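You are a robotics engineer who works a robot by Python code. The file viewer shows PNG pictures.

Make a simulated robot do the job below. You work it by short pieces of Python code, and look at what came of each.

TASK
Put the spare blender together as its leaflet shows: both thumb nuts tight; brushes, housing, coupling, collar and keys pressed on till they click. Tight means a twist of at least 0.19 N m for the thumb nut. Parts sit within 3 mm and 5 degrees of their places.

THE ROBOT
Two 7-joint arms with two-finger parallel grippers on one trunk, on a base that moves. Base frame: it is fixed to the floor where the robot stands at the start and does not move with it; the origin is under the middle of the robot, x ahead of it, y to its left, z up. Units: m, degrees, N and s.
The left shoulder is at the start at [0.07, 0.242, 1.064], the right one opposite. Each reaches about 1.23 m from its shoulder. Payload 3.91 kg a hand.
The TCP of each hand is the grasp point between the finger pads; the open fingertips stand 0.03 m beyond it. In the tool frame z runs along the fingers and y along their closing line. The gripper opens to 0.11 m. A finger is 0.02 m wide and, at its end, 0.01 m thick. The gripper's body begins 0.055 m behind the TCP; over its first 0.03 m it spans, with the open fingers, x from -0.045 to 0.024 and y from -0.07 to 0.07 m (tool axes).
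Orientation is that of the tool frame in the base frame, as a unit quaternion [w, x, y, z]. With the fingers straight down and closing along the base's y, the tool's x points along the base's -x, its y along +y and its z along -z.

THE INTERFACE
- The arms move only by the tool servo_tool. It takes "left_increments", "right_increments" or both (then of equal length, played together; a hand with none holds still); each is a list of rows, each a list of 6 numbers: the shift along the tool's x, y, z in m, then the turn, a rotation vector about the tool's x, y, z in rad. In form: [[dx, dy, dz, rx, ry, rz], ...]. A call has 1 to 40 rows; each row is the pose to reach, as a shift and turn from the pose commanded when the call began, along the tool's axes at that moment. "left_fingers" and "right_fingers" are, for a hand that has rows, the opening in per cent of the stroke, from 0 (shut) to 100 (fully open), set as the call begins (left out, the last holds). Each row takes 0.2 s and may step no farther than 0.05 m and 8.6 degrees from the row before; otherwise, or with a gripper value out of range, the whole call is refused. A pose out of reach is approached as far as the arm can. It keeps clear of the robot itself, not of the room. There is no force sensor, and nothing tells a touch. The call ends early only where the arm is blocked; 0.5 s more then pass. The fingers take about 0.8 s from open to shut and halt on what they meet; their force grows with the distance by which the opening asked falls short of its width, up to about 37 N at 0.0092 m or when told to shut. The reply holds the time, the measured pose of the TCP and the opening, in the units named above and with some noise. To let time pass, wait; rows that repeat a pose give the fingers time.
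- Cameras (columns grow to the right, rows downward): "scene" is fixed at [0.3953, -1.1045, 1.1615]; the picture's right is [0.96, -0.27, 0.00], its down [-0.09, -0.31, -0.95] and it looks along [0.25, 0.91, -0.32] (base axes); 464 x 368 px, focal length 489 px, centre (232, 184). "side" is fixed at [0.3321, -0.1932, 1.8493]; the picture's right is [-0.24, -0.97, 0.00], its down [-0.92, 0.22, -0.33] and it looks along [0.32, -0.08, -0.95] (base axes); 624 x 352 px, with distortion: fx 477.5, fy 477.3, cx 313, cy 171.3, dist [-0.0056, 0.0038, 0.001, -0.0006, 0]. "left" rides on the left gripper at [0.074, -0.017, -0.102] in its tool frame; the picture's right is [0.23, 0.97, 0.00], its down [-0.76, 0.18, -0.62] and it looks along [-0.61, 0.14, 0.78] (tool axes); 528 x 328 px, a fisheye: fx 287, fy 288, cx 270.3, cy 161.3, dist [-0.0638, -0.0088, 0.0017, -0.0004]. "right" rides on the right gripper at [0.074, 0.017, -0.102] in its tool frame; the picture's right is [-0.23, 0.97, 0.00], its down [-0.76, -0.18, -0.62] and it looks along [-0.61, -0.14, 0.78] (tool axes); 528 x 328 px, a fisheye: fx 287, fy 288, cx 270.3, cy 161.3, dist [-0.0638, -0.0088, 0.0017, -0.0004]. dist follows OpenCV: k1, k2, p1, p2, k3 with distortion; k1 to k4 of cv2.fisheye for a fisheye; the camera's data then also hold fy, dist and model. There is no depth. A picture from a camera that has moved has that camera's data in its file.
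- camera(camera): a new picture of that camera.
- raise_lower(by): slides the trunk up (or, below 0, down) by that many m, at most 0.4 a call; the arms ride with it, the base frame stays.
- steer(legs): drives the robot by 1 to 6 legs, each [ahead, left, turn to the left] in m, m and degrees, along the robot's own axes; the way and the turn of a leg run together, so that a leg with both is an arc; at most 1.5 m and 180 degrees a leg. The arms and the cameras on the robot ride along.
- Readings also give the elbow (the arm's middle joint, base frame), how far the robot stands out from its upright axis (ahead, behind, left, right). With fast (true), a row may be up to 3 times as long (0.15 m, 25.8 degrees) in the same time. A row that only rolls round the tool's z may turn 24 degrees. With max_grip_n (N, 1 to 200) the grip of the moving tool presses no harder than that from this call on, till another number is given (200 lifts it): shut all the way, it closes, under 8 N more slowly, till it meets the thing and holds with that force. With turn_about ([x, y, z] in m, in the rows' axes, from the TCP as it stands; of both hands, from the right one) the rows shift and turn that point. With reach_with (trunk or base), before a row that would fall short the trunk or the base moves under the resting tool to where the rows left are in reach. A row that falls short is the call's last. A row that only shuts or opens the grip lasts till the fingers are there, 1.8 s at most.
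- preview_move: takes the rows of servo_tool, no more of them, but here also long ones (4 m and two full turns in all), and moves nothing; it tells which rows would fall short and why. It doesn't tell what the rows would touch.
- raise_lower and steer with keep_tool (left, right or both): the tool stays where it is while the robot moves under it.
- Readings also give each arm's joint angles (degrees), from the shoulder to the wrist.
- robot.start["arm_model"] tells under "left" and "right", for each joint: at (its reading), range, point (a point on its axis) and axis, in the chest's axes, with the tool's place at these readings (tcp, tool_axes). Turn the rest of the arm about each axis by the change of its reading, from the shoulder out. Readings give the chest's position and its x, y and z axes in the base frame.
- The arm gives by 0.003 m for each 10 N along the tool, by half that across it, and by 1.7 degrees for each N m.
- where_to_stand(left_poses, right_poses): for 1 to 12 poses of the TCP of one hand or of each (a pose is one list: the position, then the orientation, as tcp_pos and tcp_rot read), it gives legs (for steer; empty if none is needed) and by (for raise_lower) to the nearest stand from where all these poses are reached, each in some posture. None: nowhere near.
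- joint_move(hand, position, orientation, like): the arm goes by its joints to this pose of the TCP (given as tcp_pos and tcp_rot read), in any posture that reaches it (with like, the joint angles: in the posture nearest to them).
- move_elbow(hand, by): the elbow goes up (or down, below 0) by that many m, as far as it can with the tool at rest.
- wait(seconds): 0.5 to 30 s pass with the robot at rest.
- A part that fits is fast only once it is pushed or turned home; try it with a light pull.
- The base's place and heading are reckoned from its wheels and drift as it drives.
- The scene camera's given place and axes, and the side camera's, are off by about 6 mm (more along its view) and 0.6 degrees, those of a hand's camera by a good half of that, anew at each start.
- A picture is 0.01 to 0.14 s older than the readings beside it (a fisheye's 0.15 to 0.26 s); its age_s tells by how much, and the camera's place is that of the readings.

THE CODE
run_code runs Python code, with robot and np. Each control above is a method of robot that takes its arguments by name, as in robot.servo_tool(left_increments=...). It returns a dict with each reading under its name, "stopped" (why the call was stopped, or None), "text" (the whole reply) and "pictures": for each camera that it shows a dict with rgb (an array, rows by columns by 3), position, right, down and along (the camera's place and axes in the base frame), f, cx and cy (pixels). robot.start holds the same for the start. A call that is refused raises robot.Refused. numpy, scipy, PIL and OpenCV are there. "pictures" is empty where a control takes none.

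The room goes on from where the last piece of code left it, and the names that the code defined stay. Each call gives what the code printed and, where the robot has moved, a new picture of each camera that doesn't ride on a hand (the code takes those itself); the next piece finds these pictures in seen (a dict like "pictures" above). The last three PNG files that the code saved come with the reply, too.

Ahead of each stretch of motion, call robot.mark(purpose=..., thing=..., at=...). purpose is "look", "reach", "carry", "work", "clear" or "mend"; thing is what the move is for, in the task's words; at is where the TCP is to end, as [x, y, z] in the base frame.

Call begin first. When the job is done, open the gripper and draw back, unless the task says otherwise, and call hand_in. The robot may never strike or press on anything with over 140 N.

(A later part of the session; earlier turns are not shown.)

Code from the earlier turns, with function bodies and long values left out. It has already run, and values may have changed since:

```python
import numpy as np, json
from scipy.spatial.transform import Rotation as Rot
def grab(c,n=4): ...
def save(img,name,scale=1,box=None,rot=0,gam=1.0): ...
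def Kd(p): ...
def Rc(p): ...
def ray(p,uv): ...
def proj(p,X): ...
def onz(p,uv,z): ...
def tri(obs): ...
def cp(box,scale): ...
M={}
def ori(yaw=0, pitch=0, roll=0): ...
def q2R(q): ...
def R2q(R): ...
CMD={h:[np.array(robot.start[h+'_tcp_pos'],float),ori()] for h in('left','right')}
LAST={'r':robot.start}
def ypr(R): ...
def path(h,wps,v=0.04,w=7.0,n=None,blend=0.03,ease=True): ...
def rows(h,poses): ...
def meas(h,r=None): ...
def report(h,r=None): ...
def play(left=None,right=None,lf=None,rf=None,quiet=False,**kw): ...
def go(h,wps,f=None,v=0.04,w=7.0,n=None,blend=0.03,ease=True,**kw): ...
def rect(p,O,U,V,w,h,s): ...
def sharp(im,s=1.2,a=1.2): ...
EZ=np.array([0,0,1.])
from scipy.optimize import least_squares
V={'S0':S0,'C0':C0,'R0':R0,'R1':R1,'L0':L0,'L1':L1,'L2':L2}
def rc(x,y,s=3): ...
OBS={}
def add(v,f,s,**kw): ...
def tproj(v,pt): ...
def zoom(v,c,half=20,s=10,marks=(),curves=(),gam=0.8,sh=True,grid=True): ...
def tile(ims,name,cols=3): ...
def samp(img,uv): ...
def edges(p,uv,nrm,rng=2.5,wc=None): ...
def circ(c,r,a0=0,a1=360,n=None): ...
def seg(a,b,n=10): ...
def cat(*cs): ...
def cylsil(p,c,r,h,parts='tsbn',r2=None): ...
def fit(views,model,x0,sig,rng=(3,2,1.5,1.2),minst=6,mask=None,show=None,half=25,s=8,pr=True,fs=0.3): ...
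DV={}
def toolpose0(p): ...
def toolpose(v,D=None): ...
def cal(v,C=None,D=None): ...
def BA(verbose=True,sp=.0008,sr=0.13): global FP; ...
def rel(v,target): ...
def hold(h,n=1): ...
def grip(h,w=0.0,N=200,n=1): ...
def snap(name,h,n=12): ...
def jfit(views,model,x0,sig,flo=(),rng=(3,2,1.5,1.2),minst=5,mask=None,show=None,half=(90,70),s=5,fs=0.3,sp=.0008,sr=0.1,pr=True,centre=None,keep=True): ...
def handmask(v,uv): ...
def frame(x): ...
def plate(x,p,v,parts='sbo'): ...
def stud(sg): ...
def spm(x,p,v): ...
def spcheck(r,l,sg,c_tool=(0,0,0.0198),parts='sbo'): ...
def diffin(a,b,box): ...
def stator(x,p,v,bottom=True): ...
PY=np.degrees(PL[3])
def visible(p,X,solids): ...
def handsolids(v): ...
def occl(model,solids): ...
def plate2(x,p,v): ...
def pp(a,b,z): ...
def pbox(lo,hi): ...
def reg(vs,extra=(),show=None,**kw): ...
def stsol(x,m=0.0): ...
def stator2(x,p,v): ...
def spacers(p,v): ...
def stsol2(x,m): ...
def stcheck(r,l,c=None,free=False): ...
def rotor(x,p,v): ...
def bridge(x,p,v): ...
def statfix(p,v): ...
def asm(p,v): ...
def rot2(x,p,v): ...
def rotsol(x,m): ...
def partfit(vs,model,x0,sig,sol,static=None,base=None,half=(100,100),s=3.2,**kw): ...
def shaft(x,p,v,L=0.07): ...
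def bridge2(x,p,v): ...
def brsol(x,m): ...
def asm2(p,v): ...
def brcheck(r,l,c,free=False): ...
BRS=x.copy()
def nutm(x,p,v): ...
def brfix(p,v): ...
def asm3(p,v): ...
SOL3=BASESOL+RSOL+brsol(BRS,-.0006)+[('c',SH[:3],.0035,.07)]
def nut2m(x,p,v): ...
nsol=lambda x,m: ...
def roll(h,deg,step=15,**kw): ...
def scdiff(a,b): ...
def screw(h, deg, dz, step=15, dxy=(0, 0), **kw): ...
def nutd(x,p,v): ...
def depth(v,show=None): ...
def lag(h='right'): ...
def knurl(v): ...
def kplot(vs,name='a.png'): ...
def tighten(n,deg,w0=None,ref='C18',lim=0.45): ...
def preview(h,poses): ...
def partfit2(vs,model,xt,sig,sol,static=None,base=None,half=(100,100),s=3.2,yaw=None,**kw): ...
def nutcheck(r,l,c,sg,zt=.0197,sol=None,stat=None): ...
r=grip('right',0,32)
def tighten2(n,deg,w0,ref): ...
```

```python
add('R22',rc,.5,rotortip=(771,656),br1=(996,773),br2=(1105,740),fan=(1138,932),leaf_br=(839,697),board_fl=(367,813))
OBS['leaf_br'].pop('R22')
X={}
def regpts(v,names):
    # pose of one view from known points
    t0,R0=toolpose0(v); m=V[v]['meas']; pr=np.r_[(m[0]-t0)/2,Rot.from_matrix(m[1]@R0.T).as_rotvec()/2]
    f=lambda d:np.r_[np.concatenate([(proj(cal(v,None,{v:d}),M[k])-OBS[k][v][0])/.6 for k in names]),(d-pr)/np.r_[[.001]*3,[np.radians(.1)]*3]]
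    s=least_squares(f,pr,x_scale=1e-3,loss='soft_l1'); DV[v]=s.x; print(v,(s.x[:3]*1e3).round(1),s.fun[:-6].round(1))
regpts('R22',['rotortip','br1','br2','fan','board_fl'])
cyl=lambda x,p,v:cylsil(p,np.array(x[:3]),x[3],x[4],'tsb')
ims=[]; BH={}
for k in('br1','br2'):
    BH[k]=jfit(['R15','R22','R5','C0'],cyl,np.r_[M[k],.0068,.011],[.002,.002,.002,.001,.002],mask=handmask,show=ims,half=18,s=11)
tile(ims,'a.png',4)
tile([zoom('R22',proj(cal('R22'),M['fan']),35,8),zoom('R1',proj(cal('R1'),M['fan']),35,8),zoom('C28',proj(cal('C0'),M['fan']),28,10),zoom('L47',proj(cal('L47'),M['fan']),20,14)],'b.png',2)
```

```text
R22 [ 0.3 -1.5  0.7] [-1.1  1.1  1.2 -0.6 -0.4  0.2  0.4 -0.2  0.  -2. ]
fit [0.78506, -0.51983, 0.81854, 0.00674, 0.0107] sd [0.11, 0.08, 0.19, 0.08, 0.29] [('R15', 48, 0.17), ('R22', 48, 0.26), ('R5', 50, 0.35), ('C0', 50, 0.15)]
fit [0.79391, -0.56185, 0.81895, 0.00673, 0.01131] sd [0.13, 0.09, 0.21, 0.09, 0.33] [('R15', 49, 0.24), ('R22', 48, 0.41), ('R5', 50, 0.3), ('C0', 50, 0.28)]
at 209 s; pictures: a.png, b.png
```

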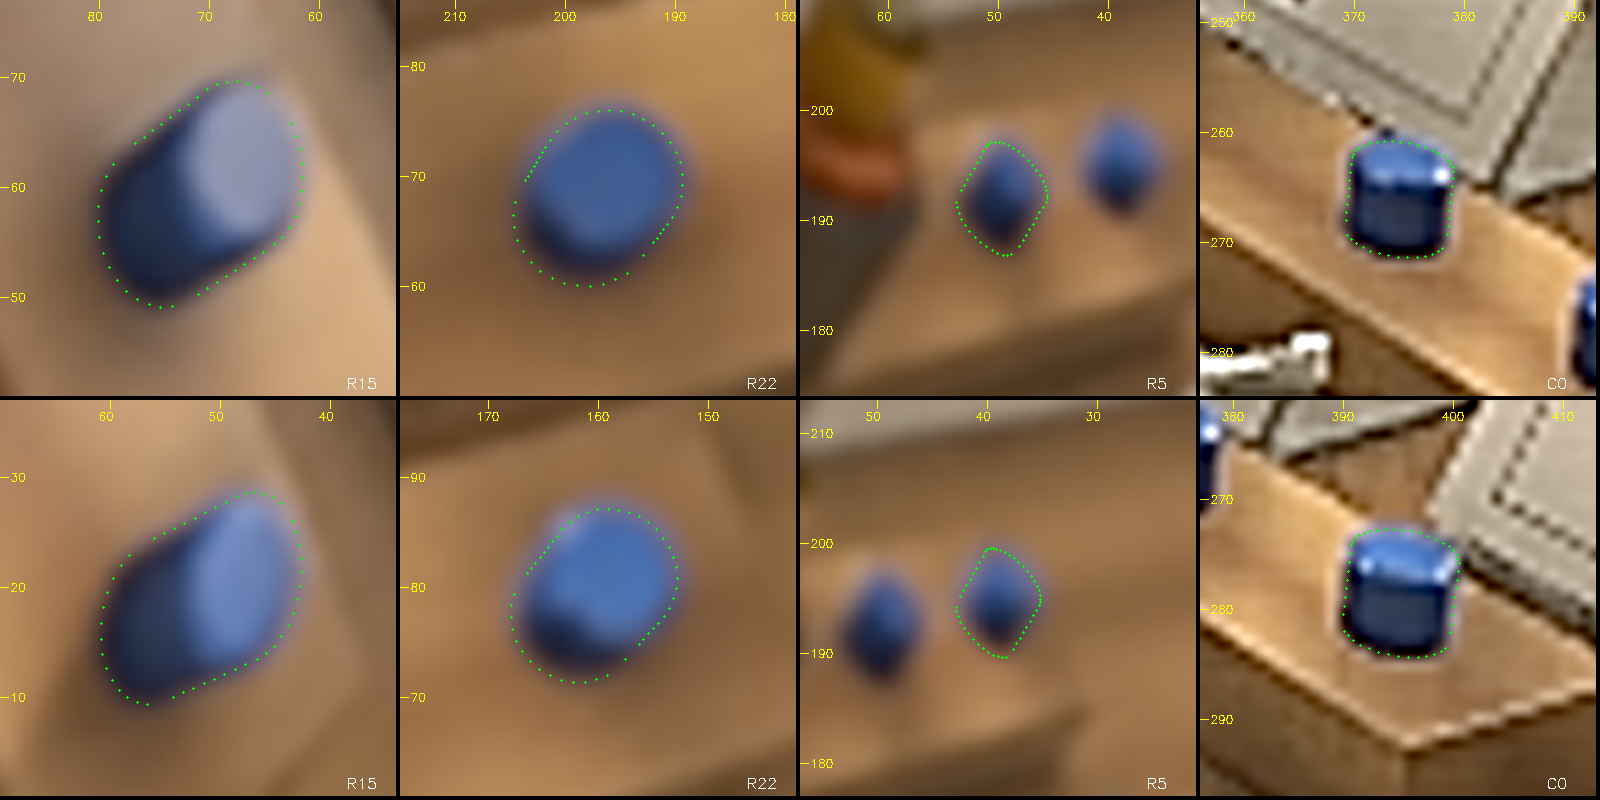

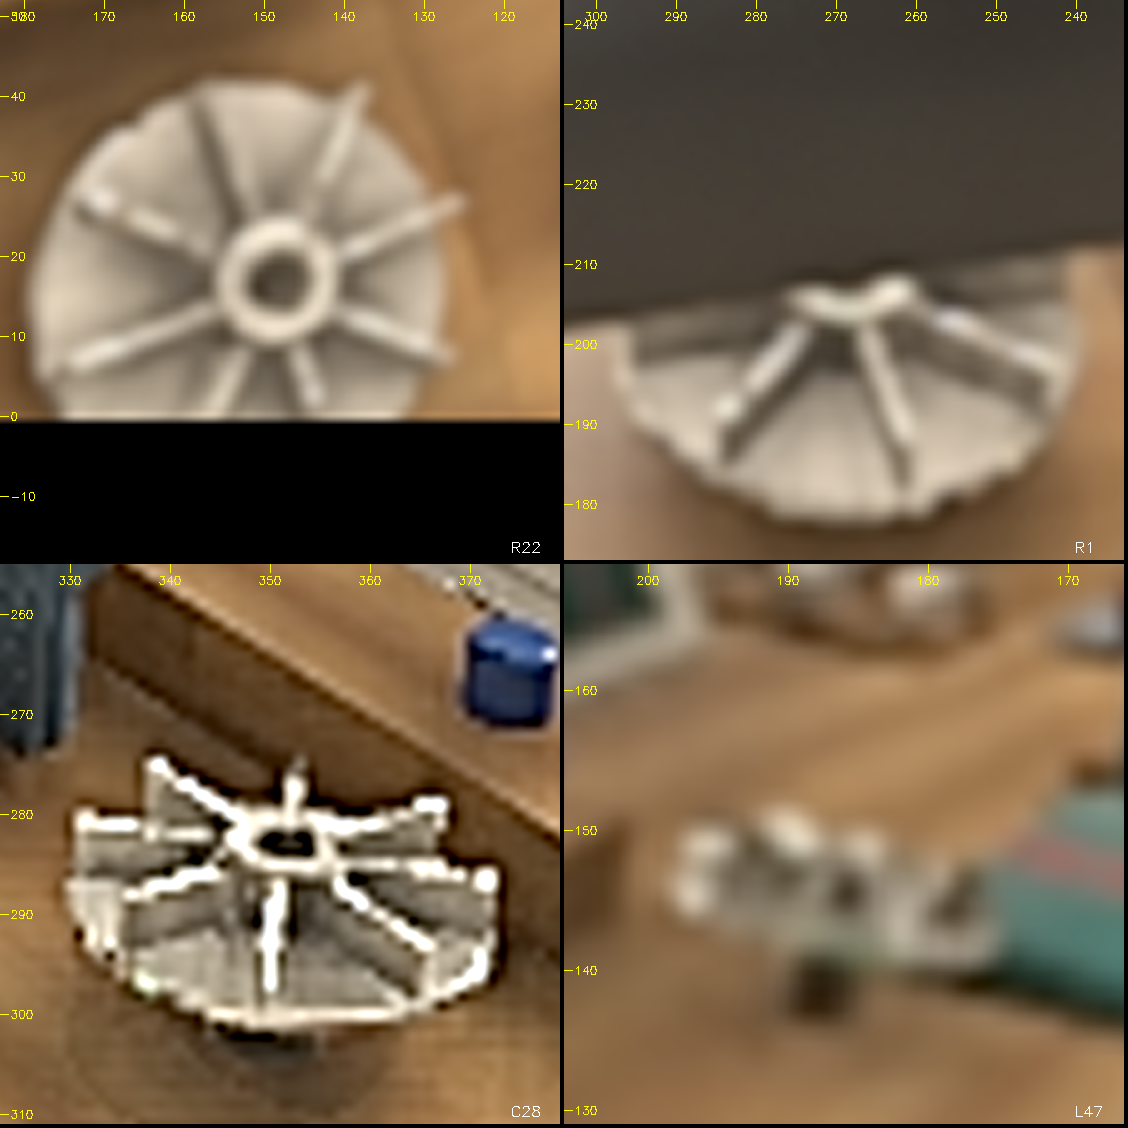

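```python
p0=CMD['right'][0].copy()
robot.mark(purpose='clear',thing='thumb nut',at=list(p0+[0,0,0.05]))
grip('right',0.03,200)
RL_=ori(PY-90,0,0)
t=np.array([BH['br1'][0],BH['br1'][1],0.8405])-[0.0007,-0.0015,-0.0010]
robot.mark(purpose='reach',thing='brush',at=list(t))
ps=path('right',[(p0+[0,0,0.035],ori(-19)),((0.70,-0.37,0.945),ori(-50)),(t+[0,0,0.055],RL_),(t+[0,0,0.014],RL_)],blend=0.02,v=0.04,w=8)
if preview('right',ps):
    play(right=ps)
    snap('R67','right'); snap('L48','left',20); snap('C32','scene',12)
    ims=[]
    x=jfit(['R67'],cyl,np.r_[BH['br1'][:2],.8187,.0068,.011],[.002,.002,0,.001,.001],mask=handmask,show=ims,half=(80,70),s=5,rng=(5,3,2,1.5))
    t,R=toolpose('R67'); print('in tool',R.T@(x[:3]-t),'world',x[:3]-t)
    ims.append(zoom('L48',(250,140),(40,35),10)); tile(ims,'a.png',2)
```

```text
right t=209.4 pos [ 0.6325 -0.2294  0.9075] err mm [ 0.5  0.1 -1.4] ypr [-18.89   0.19  -0.43] rerr [-0.33 -0.04  0.31] w 0.0298 q [-43.7, 137.5, 37.6, 124.1, 109.7, -59.8, 80.0] 
every row is in reach
right t=212.7 pos [ 0.7862 -0.5191  0.8523] err mm [ 1.8 -0.8 -3.2] ypr [-77.25  -0.23   0.11] rerr [ 0.25 -0.05  0.14] w 0.0298 q [-47.3, 128.6, 25.1, 94.9, 115.8, -61.1, 99.3] 
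R67 cam-tcp [ 0.7854 -0.5205  0.8536] [-77.02  -0.12   0.06] read [ 0.7862 -0.5191  0.8523] [-77.25  -0.23   0.11]
L48 cam-tcp [ 0.5195 -0.0269  0.9291] [-56.7   40.08   0.17] read [ 0.5193 -0.0257  0.9296] [-56.49  39.98   0.24]
fit [0.78552, -0.52049, 0.8187, 0.00691, 0.01084] sd [0.08, 0.16, 0.08, 0.52] [('R67', 49, 0.08)]
in tool [-0.0001  0.0001  0.0349] world [ 0.0001  0.     -0.0349]
at 213 s; pictures: scene, side, a.png
```

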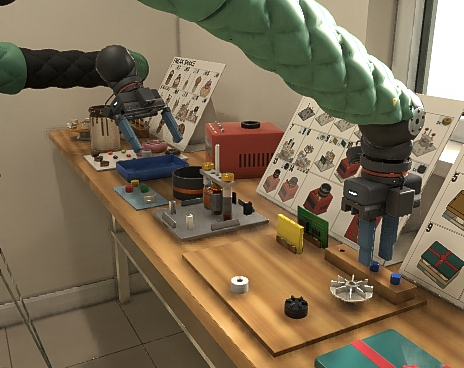

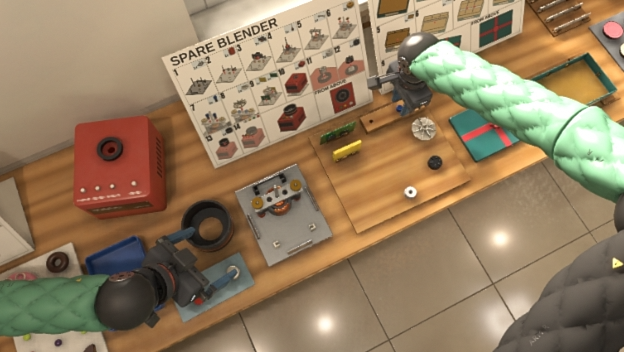

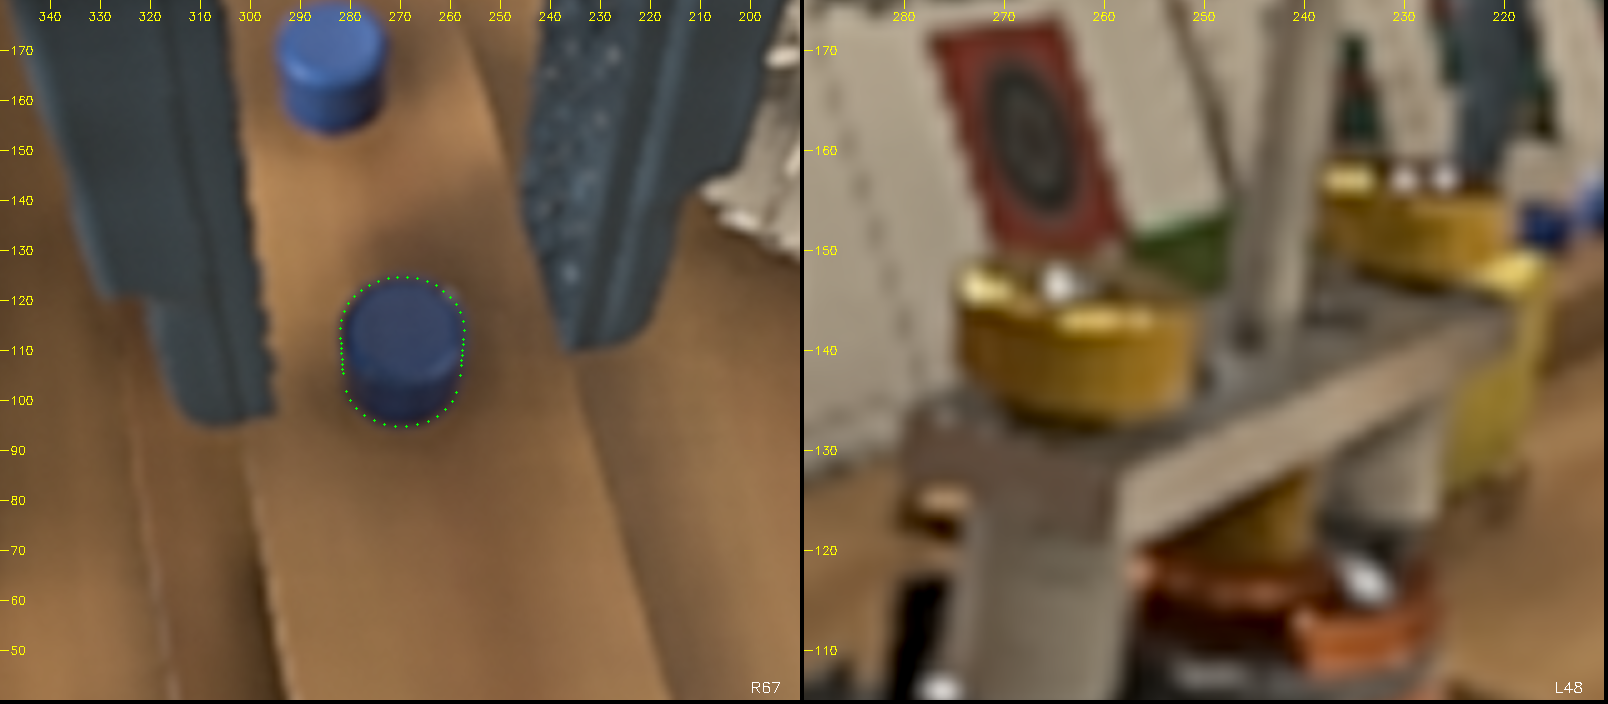

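```python
go('right',[(CMD['right'][0]+[0,0,-0.0125],RL_)],f=0.024,n=3,ease=False)
snap('R68','right')
grip('right',0,200)
snap('R69','right')
x=jfit(['R68'],cyl,np.r_[BH['br1'][:2],.8187,.0069,.011],[.002,.002,0,.001,.001],mask=handmask,rng=(5,3,2,1.5))
t,R=toolpose('R68'); print('in tool',R.T@(x[:3]-t), 'read z',V['R68']['meas'][0][2]-.8187)
def bhole(sg):
    o,ex,ey=frame(BRS); return o+sg*BRS[5]*ey
p0=CMD['right'][0].copy()
t=bhole(1)+[0,0,0.061]-[0.001,-0.0015,-0.0005]
robot.mark(purpose='carry',thing='brush',at=list(t))
ps=path('right',[(p0+[0,0,0.026],RL_)],v=0.012,ease=False)
sv=CMD['right']; CMD['right']=[ps[-1][0],ps[-1][1]]
ps+=path('right',[(p0+[0,0,0.075],RL_),((0.67,-0.27,1.005),RL_),(t+[0,0,0.068],RL_),(t,RL_)],blend=0.022,v=0.038)
CMD['right']=sv
if preview('right',ps):
    play(right=ps)
    snap('R70','right'); snap('L49','left'); snap('C33','scene',8)
    tile([zoom('R70',(265,105),(80,80),5),zoom('L49',(250,150),(35,40),10),zoom('C33',(215,165),(25,32),12)],'a.png',2)
```

```text
right t=213.9 pos [ 0.7858 -0.5189  0.8413] err mm [ 1.4 -0.6 -1.7] ypr [-77.18   0.14  -0.18] rerr [-0.18  0.14  0.21] w 0.024 q [-48.3, 129.0, 24.9, 94.9, 115.3, -60.2, 99.7] 
R68 cam-tcp [ 0.7855 -0.519   0.8408] [-77.19   0.2   -0.28] read [ 0.7858 -0.5189  0.8413] [-77.18   0.14  -0.18]
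right t=214.7 pos [ 0.7863 -0.5185  0.8406] err mm [ 1.9 -0.2 -2.4] ypr [-77.18   0.05  -0.25] rerr [-0.11  0.23  0.21] w 0.0127 q [-48.3, 128.9, 24.9, 94.9, 115.4, -60.3, 99.6] 
R69 cam-tcp [ 0.7854 -0.5205  0.842 ] [-77.13   0.09  -0.26] read [ 0.7863 -0.5185  0.8406] [-77.18   0.05  -0.25]
fit [0.78498, -0.51947, 0.8187, 0.00673, 0.01142] sd [0.09, 0.18, 0.1, 0.54] [('R68', 50, 0.12)]
in tool [-0.0003 -0.0005  0.0222] read z 0.022600000000000064
every row is in reach
right t=219.7 pos [ 0.6183 -0.1715  0.933 ] err mm [ 0.7 -1.1 -1.8] ypr [-77.18   0.05  -0.25] rerr [-0.11  0.23  0.21] w 0.0127 q [-44.7, 141.0, 43.7, 124.9, 112.4, -61.4, 143.2] 
R70 cam-tcp [ 0.6175 -0.1723  0.9332] [-77.1    0.21  -0.24] read [ 0.6183 -0.1715  0.933 ] [-77.18   0.05  -0.25]
L49 cam-tcp [ 0.5187 -0.0255  0.93  ] [-56.58  40.27   0.23] read [ 0.5193 -0.0253  0.9295] [-56.57  40.01   0.16]
at 220 s; pictures: scene, side, a.png
```

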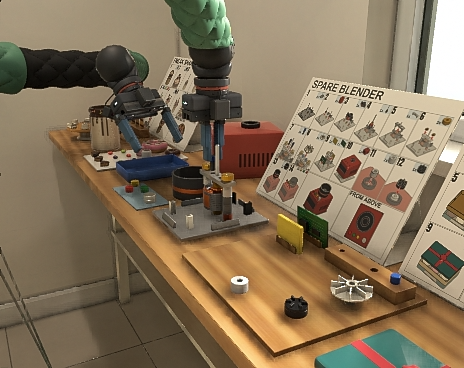

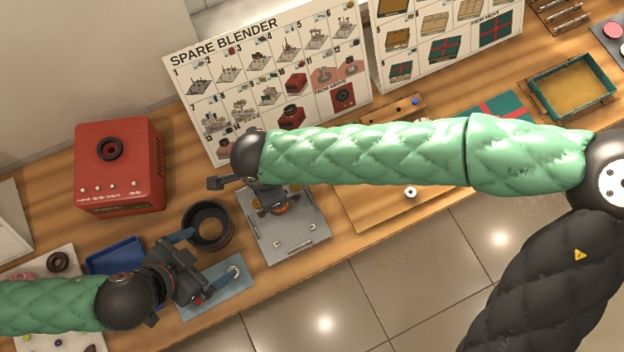

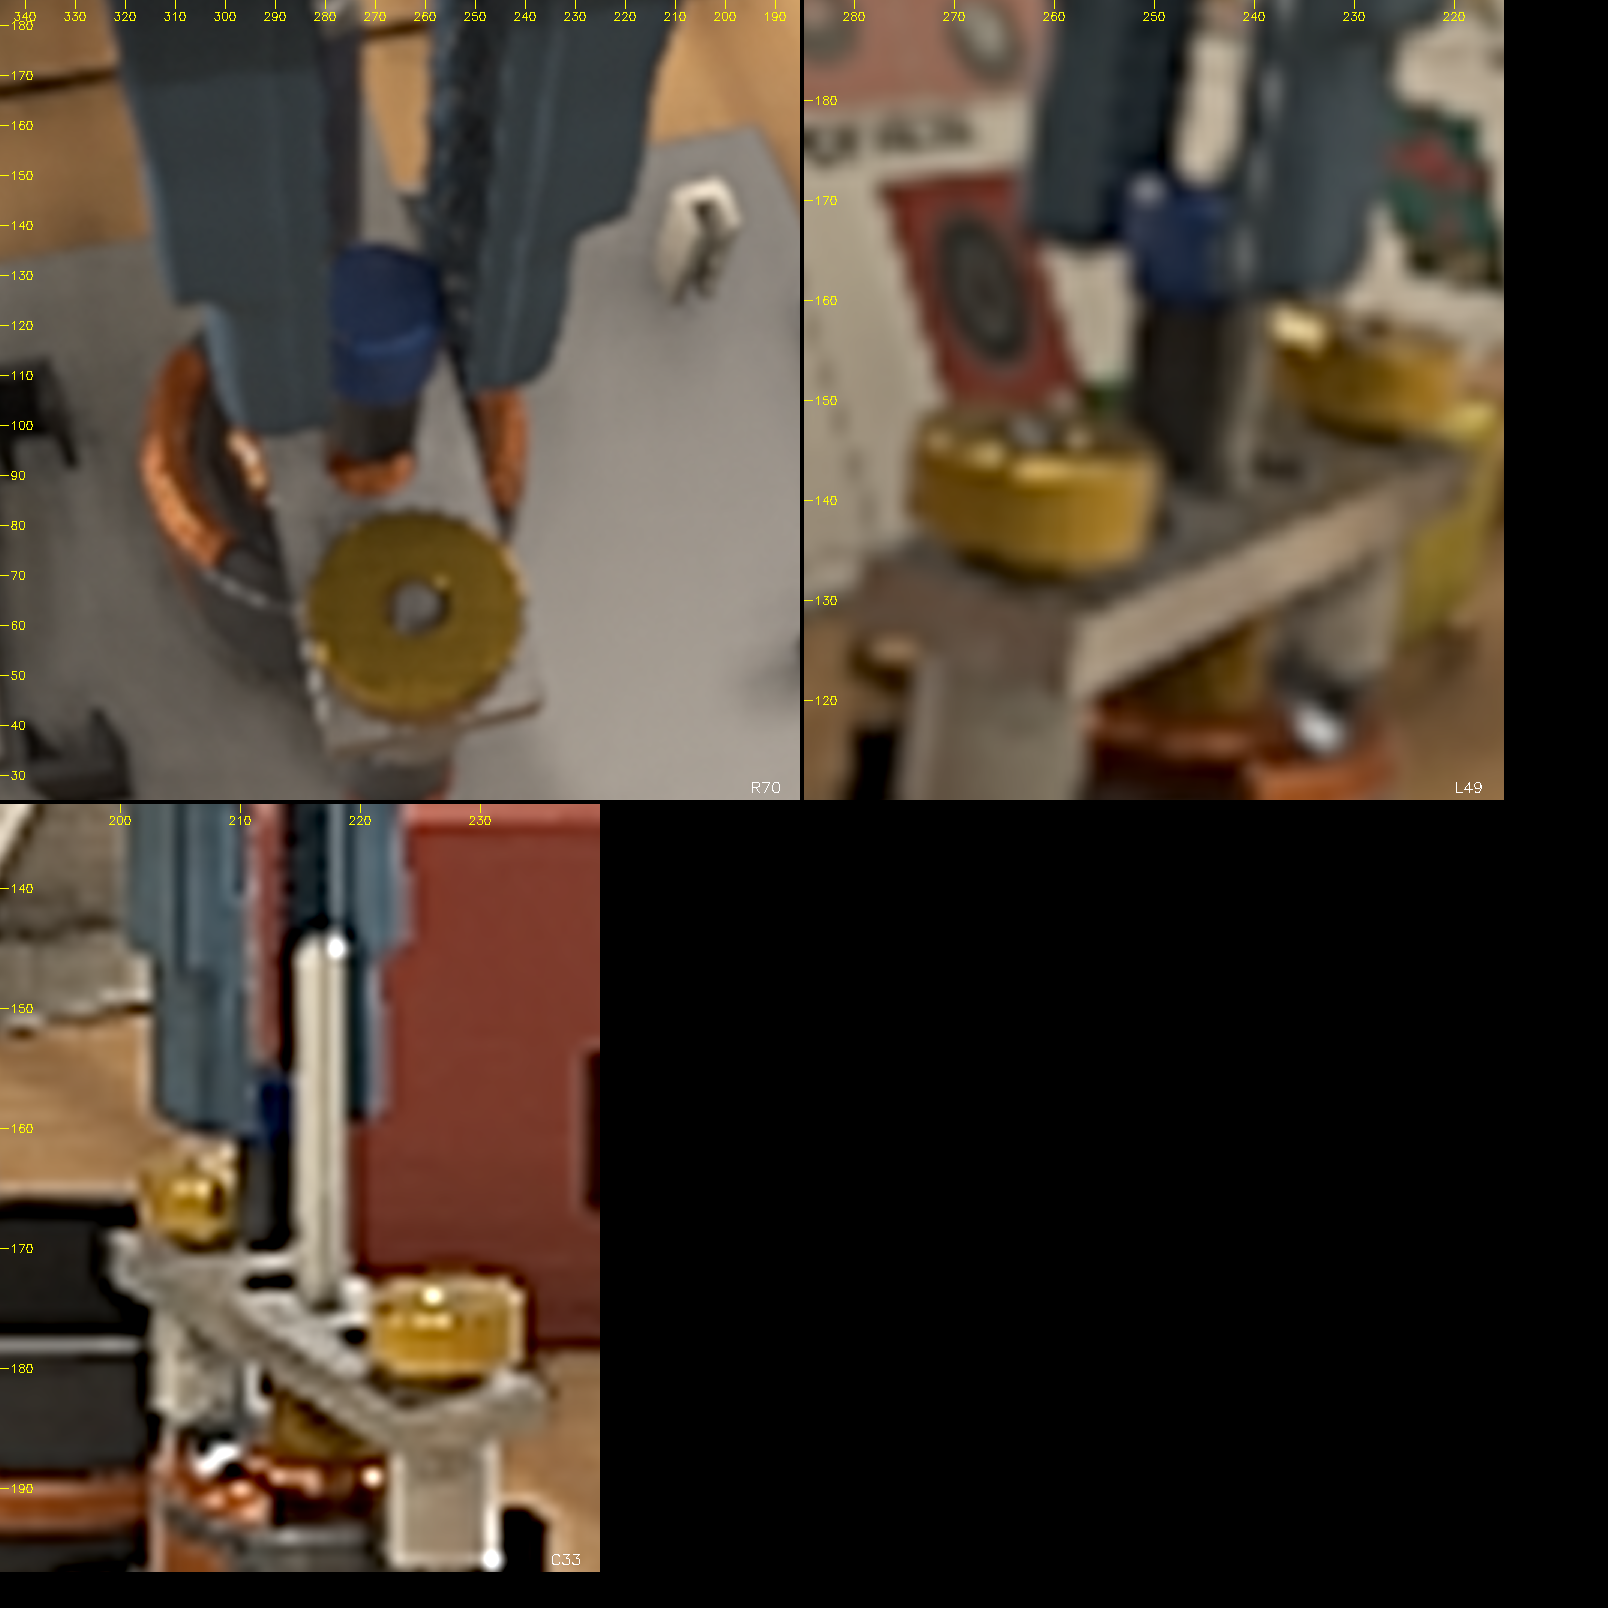

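```python
def nutsfix(p,v): return cat(*[cylsil(p,stud(sg)+[0,0,-.0004],.012,.0093,'tsb') for sg in(1,-1)])
def asm4(p,v): return cat(asm3(p,v),nutsfix(p,v))
SOL5=SOL3+[('c',stud(sg)+[0,0,-.001],.0114,.0115) for sg in(1,-1)]
# x: top(3), head r, head h, rod r, rod length, tilt x, y
def brush(x,p,v):
    c=np.array(x[:3]); X,T=cat(cylsil(p,c,x[3],x[4],'tsb'+('n' if V[v]['cam']=='right' else '')),cylsil(p,c-x[4]*EZ,x[5],x[6],'sb'),cylsil(p,c-(x[4]+.004)*EZ,x[5],x[6]-.004,'s'))
    return X+(X[:,2:]-x[2])*[x[7],x[8],0],T
bsol=lambda x,m:[('c',np.array(x[:3])+[0,0,m],x[3]+m,x[4]+2*m),('c',np.array(x[:3])-x[4]*EZ,x[5]+m,x[6]+m)]
BM=np.array([0,0,.0225,.0069,.011,.0055,.019,0,0])
def bcheck(r,l,c,sg,free=0,extra=[]):
    x,xt=partfit2([r,l,c],brush,BM,[.001,.0003,.0006,.0003*free,.0005*free,.0005*free,.002*free,.008*free,.008*free],bsol,static=asm4,base=SOL5+extra,half=(55,55),s=5.8)
    L=x[4]+x[6]; tip=x[:3]-L*np.array([x[7],x[8],1]); print('in tool',xt[:3],'tip to hole',((bhole(sg)-tip)*1e3).round(2),'head gap %.2f'%((x[2]-x[4]-BRS[2])*1e3),'tilt',np.degrees(x[7:]).round(2)); return x,xt
x,xt=bcheck('R70','L49','C33',1,1); BM[3:]=xt[3:]
h=jfit(['R70'],lambda y,p,v:circ(np.array(y[:3]),y[3],PY+90-70,PY+90+70,16),np.r_[bhole(1),.006],[.001,.001,0,0]); print((h[:3]-bhole(1))*1e3)
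```

```text
fit [-0.00042, -0.00015, 0.02357, 0.00704, 0.01118, 0.00533, 0.01876, 0.00371, 0.0059] sd [0.19, 0.15, 0.27, 0.12, 0.28, 0.1, 0.36, 6.28, 6.14] [('R70', 254, 0.24), ('L49', 358, 0.26), ('C33', 452, 0.23)]
   R70 tcp [ 0.6177 -0.1717  0.9337] [-77.27   0.13  -0.31] sd [0.08 0.12 0.21] -cam [0.2 0.5 0.4] -read [-0.6 -0.2  0.7] -cmd [ 0.  -1.4 -1.2]
   L49 tcp [ 0.52   -0.0264  0.9292] [-56.42  40.14   0.09] sd [0.3  0.26 0.25] -cam [ 1.3 -0.9 -0.8] -read [ 0.7 -1.1 -0.3] -cmd [-0.4 -0.8 -2.2]
in tool [-0.0004 -0.0002  0.0236] tip to hole [ 1.24  0.56 -6.8 ] head gap 25.56 tilt [0.21 0.34]
fit [0.6181, -0.17181, 0.87334, 0.006] sd [0.17, 0.16] [('R70', 16, 0.13)]
[-0.5329  0.0706  0.    ]
at 220 s; pictures: a.png
```

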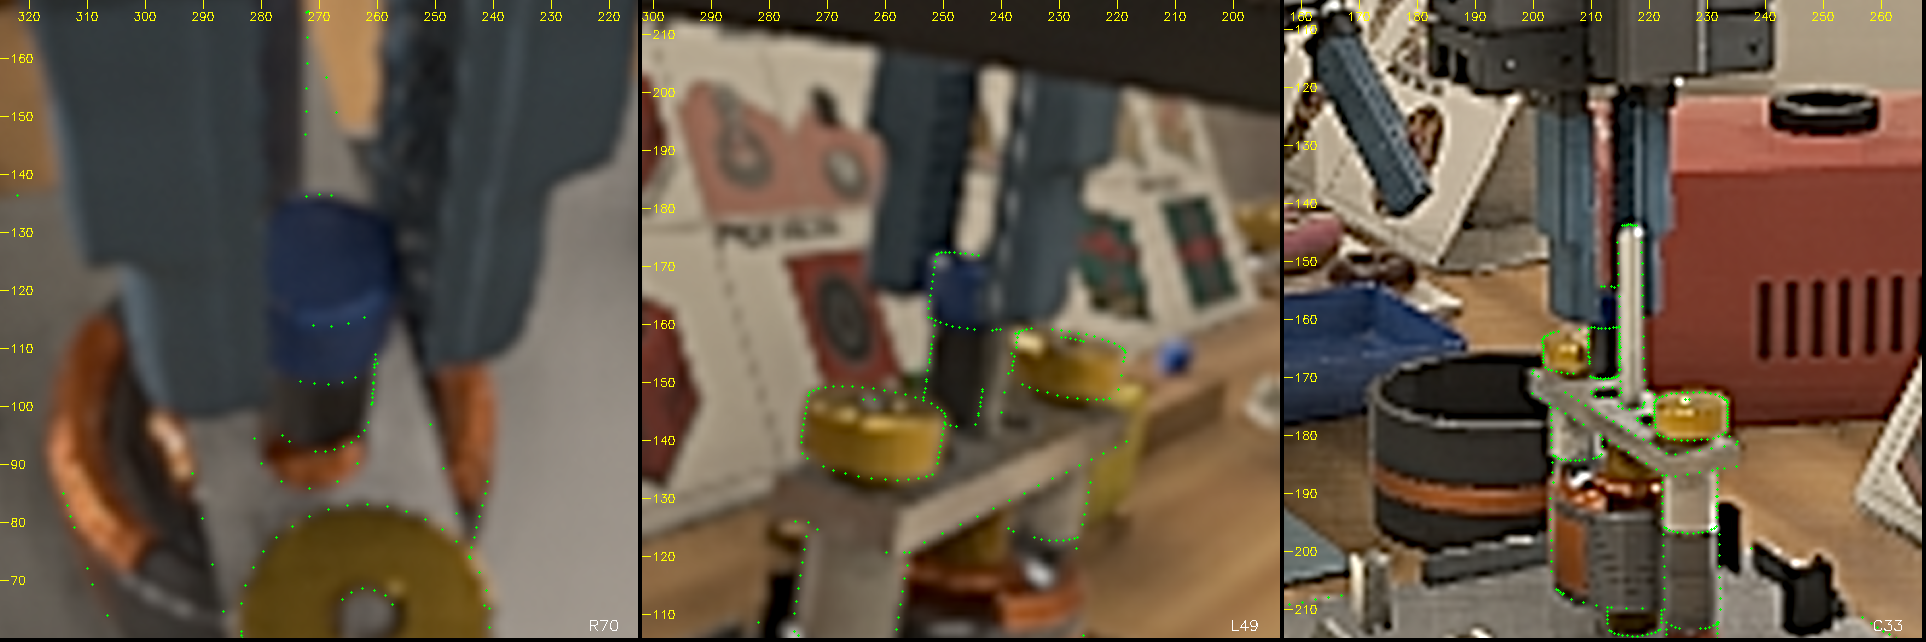

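```python
RL_=ori(PY-90,0,0.2)
go('right',[(CMD['right'][0]+[0.0007,0.0006,-0.005],RL_)],n=2,ease=False)
snap('R71','right'); snap('L50','left'); snap('C34','scene',8)
x,xt=bcheck('R71','L50','C34',1)
h=jfit(['R71'],lambda y,p,v:circ(np.array(y[:3]),y[3],PY+90-70,PY+90+70,16),np.r_[bhole(1),.006],[.001,.001,0,0]); print((h[:3]-bhole(1))*1e3)
```

```text
right t=220.8 pos [ 0.6192 -0.1697  0.9276] err mm [ 0.9  0.1 -2.2] ypr [-77.34  -0.16   0.02] rerr [0.12 0.21 0.05] w 0.0127 q [-45.1, 141.2, 43.5, 125.0, 111.8, -60.6, 143.8] 
R71 cam-tcp [ 0.6207 -0.1708  0.9276] [-77.42  -0.02   0.03] read [ 0.6192 -0.1697  0.9276] [-77.34  -0.16   0.02]
L50 cam-tcp [ 0.5188 -0.0255  0.93  ] [-56.58  40.28   0.23] read [ 0.5194 -0.0253  0.9295] [-56.57  40.01   0.16]
fit [6e-05, 1e-05, 0.02293, 0.00704, 0.01118, 0.00533, 0.01876, 0.00371, 0.0059] sd [0.17, 0.09, 0.25] [('R71', 240, 0.22), ('L50', 332, 0.25), ('C34', 422, 0.25)]
   R71 tcp [ 0.619  -0.1707  0.929 ] [-77.56  -0.07  -0.01] sd [0.09 0.12 0.2 ] -cam [-1.7  0.1  1.4] -read [-0.2 -1.   1.4] -cmd [ 0.7 -0.9 -0.8]
   L50 tcp [ 0.5198 -0.0266  0.9294] [-56.4   40.13   0.04] sd [0.3  0.26 0.26] -cam [ 1.  -1.  -0.6] -read [ 0.4 -1.3 -0.1] -cmd [-0.6 -0.9 -2. ]
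in tool [0.0001 0.     0.0229] tip to hole [-0.25 -1.12 -2.79] head gap 21.55 tilt [0.21 0.34]
fit [0.61959, -0.17264, 0.87334, 0.006] sd [0.17, 0.15] [('R71', 15, 0.26)]
[ 0.9505 -0.7561  0.    ]
at 221 s; pictures: scene, side, a.png
```

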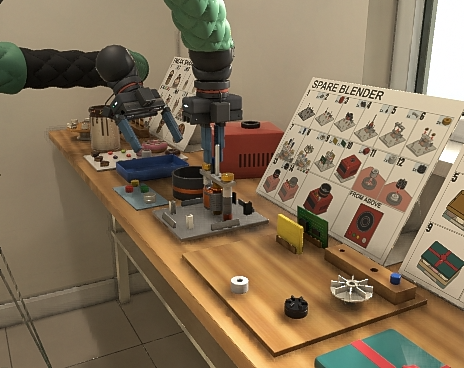

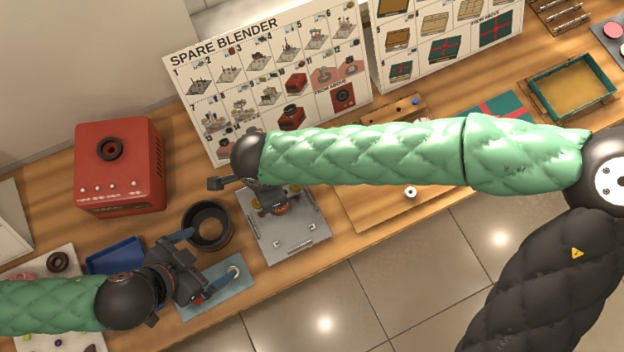

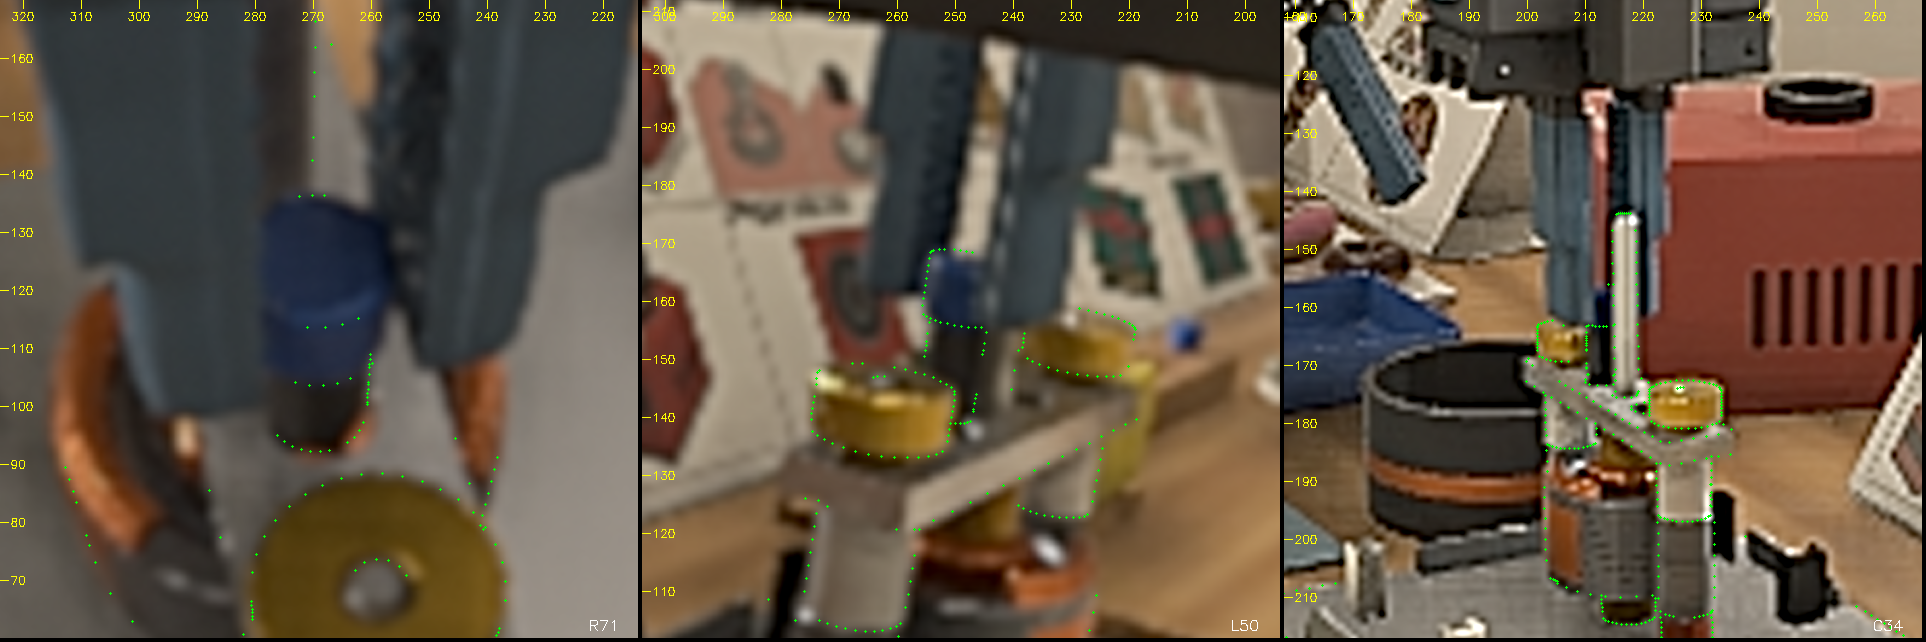

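```python
p0=CMD['right'][0].copy()
play(right=[(p0+[-0.0005,-0.0008,-dz],RL_) for dz in(.0003,.002,.0045,.007)])
snap('R72','right'); snap('L51','left'); snap('C35','scene',8)
x,xt=bcheck('R72','L51','C35',1); print(diffin('R71','R72',(260,104,278,138)))
```

```text
right t=221.9 pos [ 0.6187 -0.1724  0.9203] err mm [ 0.9 -1.8 -2.5] ypr [-77.5   -0.16   0.02] rerr [ 0.12  0.21 -0.11] w 0.0127 q [-45.4, 141.3, 43.1, 125.1, 111.3, -60.1, 144.0] 
R72 cam-tcp [ 0.6197 -0.1721  0.9203] [-77.36  -0.01  -0.  ] read [ 0.6187 -0.1724  0.9203] [-77.5   -0.16   0.02]
L51 cam-tcp [ 0.5188 -0.0255  0.93  ] [-56.57  40.27   0.23] read [ 0.5194 -0.0253  0.9295] [-56.57  40.01   0.16]
fit [6e-05, -0.0001, 0.02295, 0.00704, 0.01118, 0.00533, 0.01876, 0.00371, 0.0059] sd [0.2, 0.1, 0.28] [('R72', 231, 0.23), ('L51', 323, 0.28), ('C35', 403, 0.25)]
   R72 tcp [ 0.6185 -0.1722  0.9229] [-77.59  -0.06  -0.01] sd [0.08 0.12 0.22] -cam [-1.2 -0.1  2.6] -read [-0.2  0.2  2.6] -cmd [ 0.6 -1.6  0.1]
   L51 tcp [ 0.5201 -0.0264  0.9293] [-56.47  40.14   0.1 ] sd [0.32 0.27 0.26] -cam [ 1.3 -0.8 -0.7] -read [ 0.7 -1.1 -0.2] -cmd [-0.3 -0.7 -2.2]
in tool [ 0.0001 -0.0001  0.023 ] tip to hole [0.39 0.41 3.31] head gap 15.45 tilt [0.21 0.34]
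(array([-0.2005,  0.1185], dtype=float32), 0.9453879464384967)
at 222 s; pictures: scene, side, a.png
```

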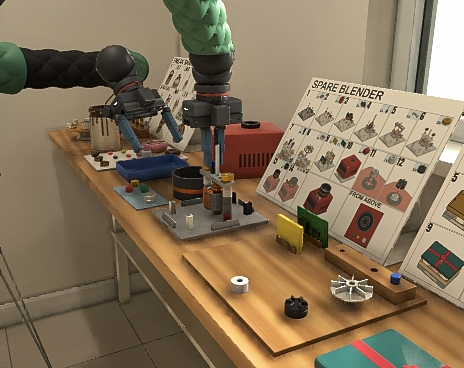

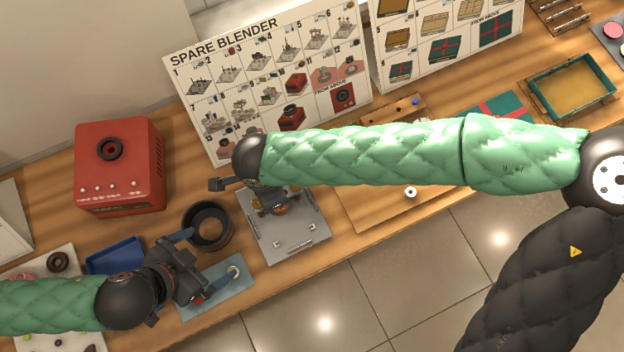

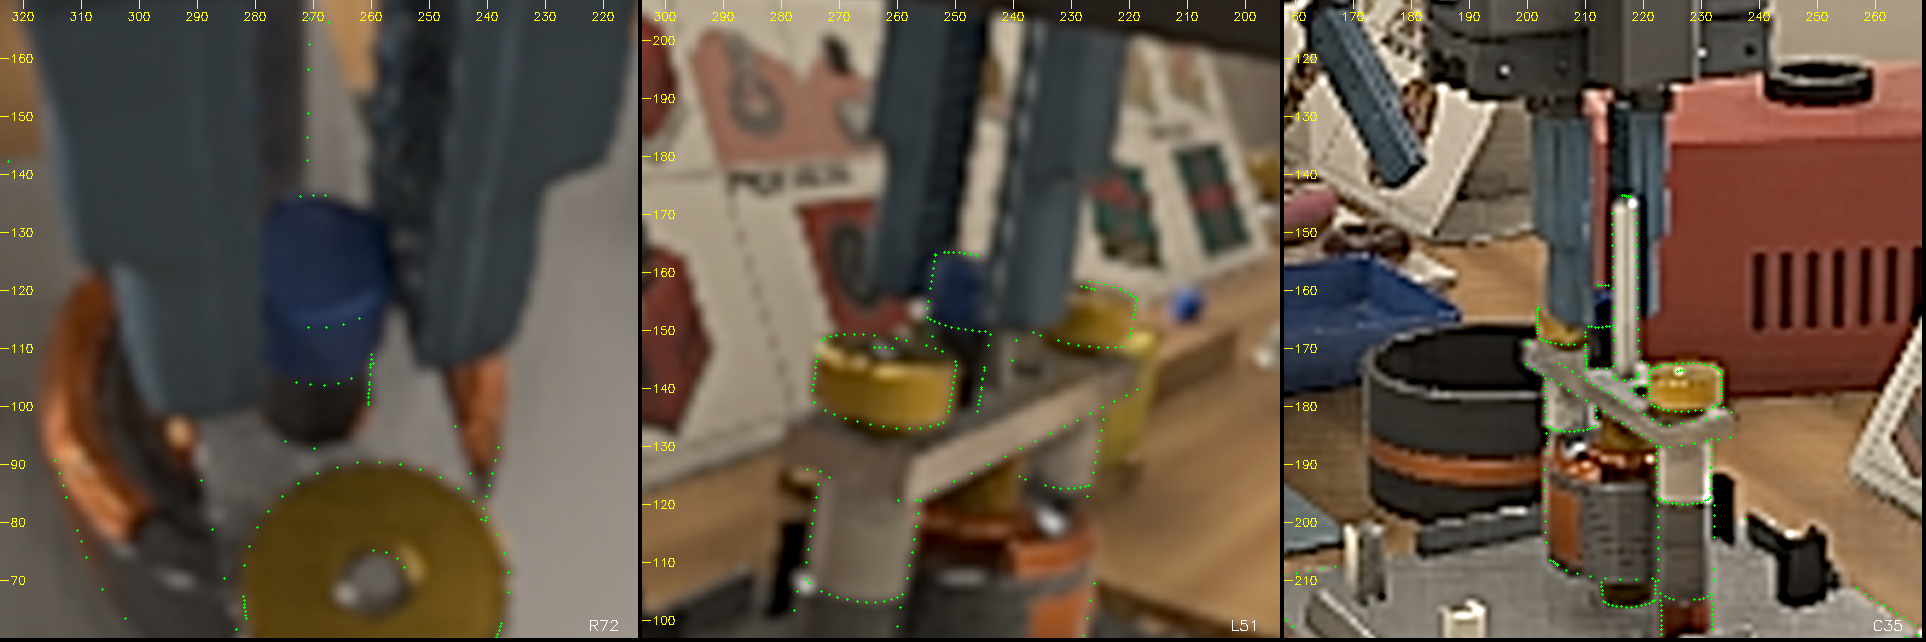

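```python
import inspect
p0=CMD['right'][0].copy()
robot.mark(purpose='work',thing='brush',at=(p0-[0,0,0.018]).tolist())
go('right',[(p0-[0,0,0.018],None)],n=6)
snap('R73','right'); snap('L52','left'); snap('C36','scene')
x,xt=bcheck('R73','L52','C36',1)
```

```text
right t=223.2 pos [ 0.6193 -0.1713  0.9089] err mm [ 1.5 -0.7  4.1] ypr [-77.34  -0.09  -0.07] rerr [0.03 0.28 0.05] w 0.0127 q [-46.3, 141.8, 42.3, 125.2, 110.0, -58.8, 144.6] 
R73 cam-tcp [ 0.6192 -0.1731  0.907 ] [-77.45  -0.05   0.04] read [ 0.6193 -0.1713  0.9089] [-77.34  -0.09  -0.07]
L52 cam-tcp [ 0.5183 -0.0255  0.9303] [-56.61  40.3    0.26] read [ 0.5189 -0.0252  0.9298] [-56.57  40.01   0.16]
fit [-0.00014, -0.00015, 0.023, 0.00704, 0.01118, 0.00533, 0.01876, 0.00371, 0.0059] sd [0.22, 0.21, 0.26] [('R73', 198, 0.22), ('L52', 282, 0.25), ('C36', 393, 0.24)]
   R73 tcp [ 0.6185 -0.1716  0.9079] [-77.49  -0.06  -0.07] sd [0.07 0.1  0.19] -cam [-0.8  1.5  0.8] -read [-0.8 -0.3 -1. ] -cmd [ 0.6 -1.   3. ]
   L52 tcp [ 0.52   -0.0263  0.9293] [-56.4   40.13   0.06] sd [0.32 0.27 0.25] -cam [ 1.7 -0.8 -1. ] -read [ 1.1 -1.1 -0.5] -cmd [-0.4 -0.7 -2.1]
in tool [-0.0001 -0.0002  0.023 ] tip to hole [ 0.44  0.08 18.42] head gap 0.34 tilt [0.21 0.34]
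at 223 s; pictures: scene, side, a.png
```

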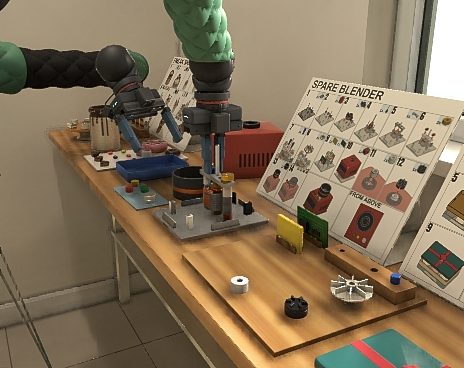

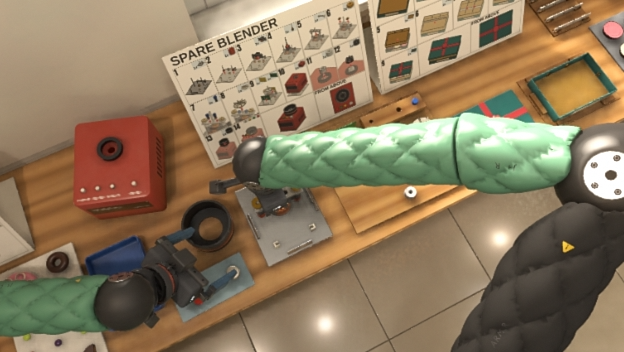

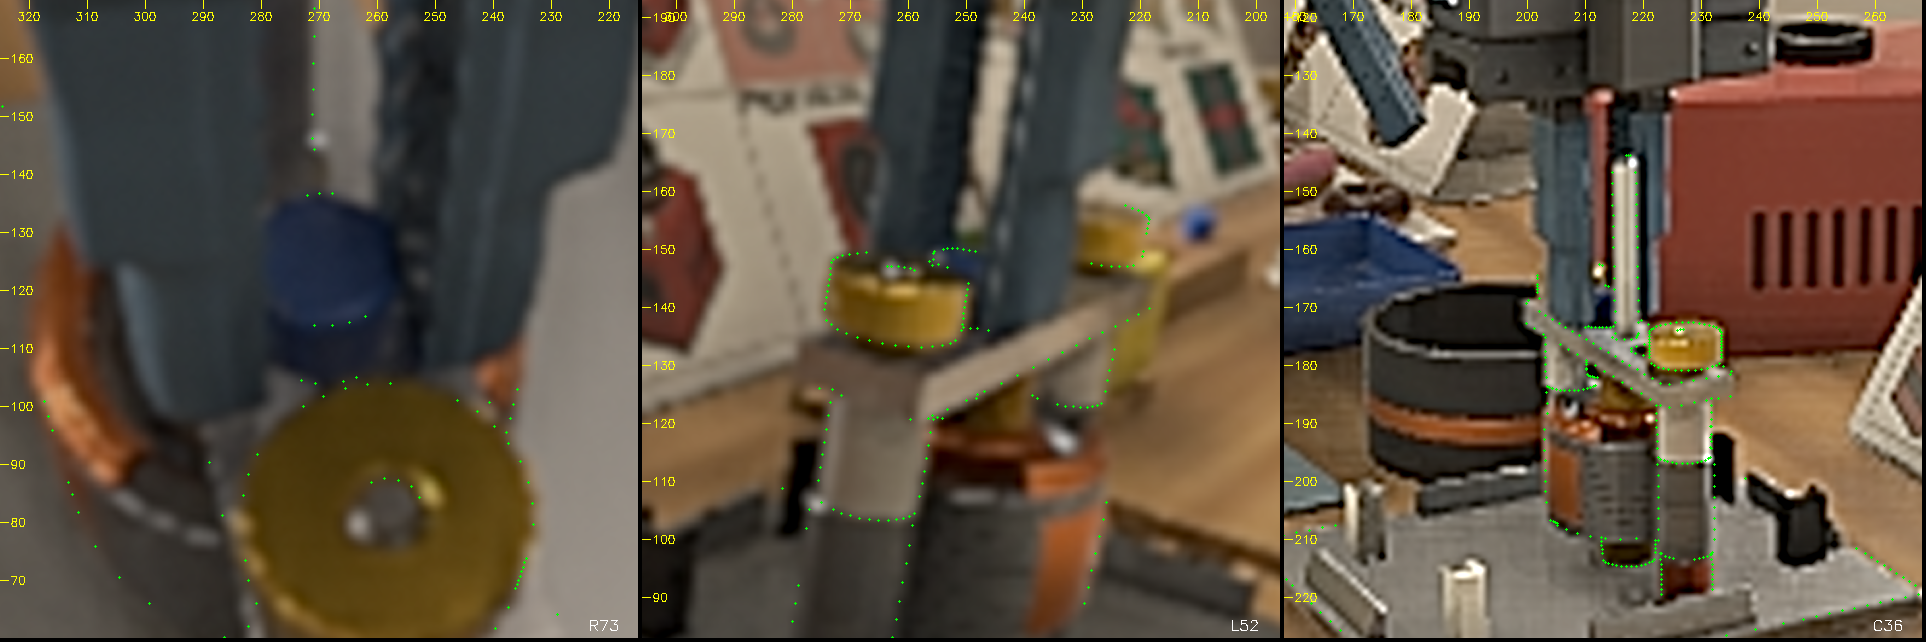

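```python
p1=CMD['right'][0].copy()
robot.mark(purpose='work',thing='brush',at=(p1-[0,0,0.004]).tolist())
go('right',[(p1-[0,0,0.004],None)],n=2)
snap('R74','right'); snap('L53','left'); snap('C37','scene')
BM2=list(xt)
x,xt=bcheck('R74','L53','C37',1)
```

```text
right t=223.8 pos [ 0.6193 -0.1712  0.9088] err mm [ 1.5 -0.6  8. ] ypr [-77.5    0.09   0.07] rerr [-0.12  0.11 -0.11] w 0.0127 q [-46.4, 141.9, 42.2, 125.1, 110.0, -58.7, 144.6] 
R74 cam-tcp [ 0.6193 -0.173   0.907 ] [-77.45   0.01   0.1 ] read [ 0.6193 -0.1712  0.9088] [-77.5    0.09   0.07]
L53 cam-tcp [ 0.5182 -0.0256  0.93  ] [-56.61  40.3    0.26] read [ 0.5188 -0.0253  0.9296] [-56.57  40.01   0.16]
fit [-0.00015, -0.00022, 0.02296, 0.00704, 0.01118, 0.00533, 0.01876, 0.00371, 0.0059] sd [0.21, 0.22, 0.27] [('R74', 201, 0.24), ('L53', 283, 0.25), ('C37', 390, 0.24)]
   R74 tcp [ 0.6184 -0.1716  0.9078] [-77.54   0.05  -0.  ] sd [0.07 0.11 0.19] -cam [-0.8  1.4  0.8] -read [-0.9 -0.4 -1. ] -cmd [ 0.6 -1.   7. ]
   L53 tcp [ 0.5197 -0.0264  0.9294] [-56.4   40.14   0.03] sd [0.32 0.27 0.26] -cam [ 1.5 -0.9 -0.7] -read [ 0.9 -1.1 -0.2] -cmd [-0.7 -0.8 -2. ]
in tool [-0.0002 -0.0002  0.023 ] tip to hole [ 0.48  0.12 18.45] head gap 0.31 tilt [0.21 0.34]
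at 224 s; pictures: scene, side, a.png
```

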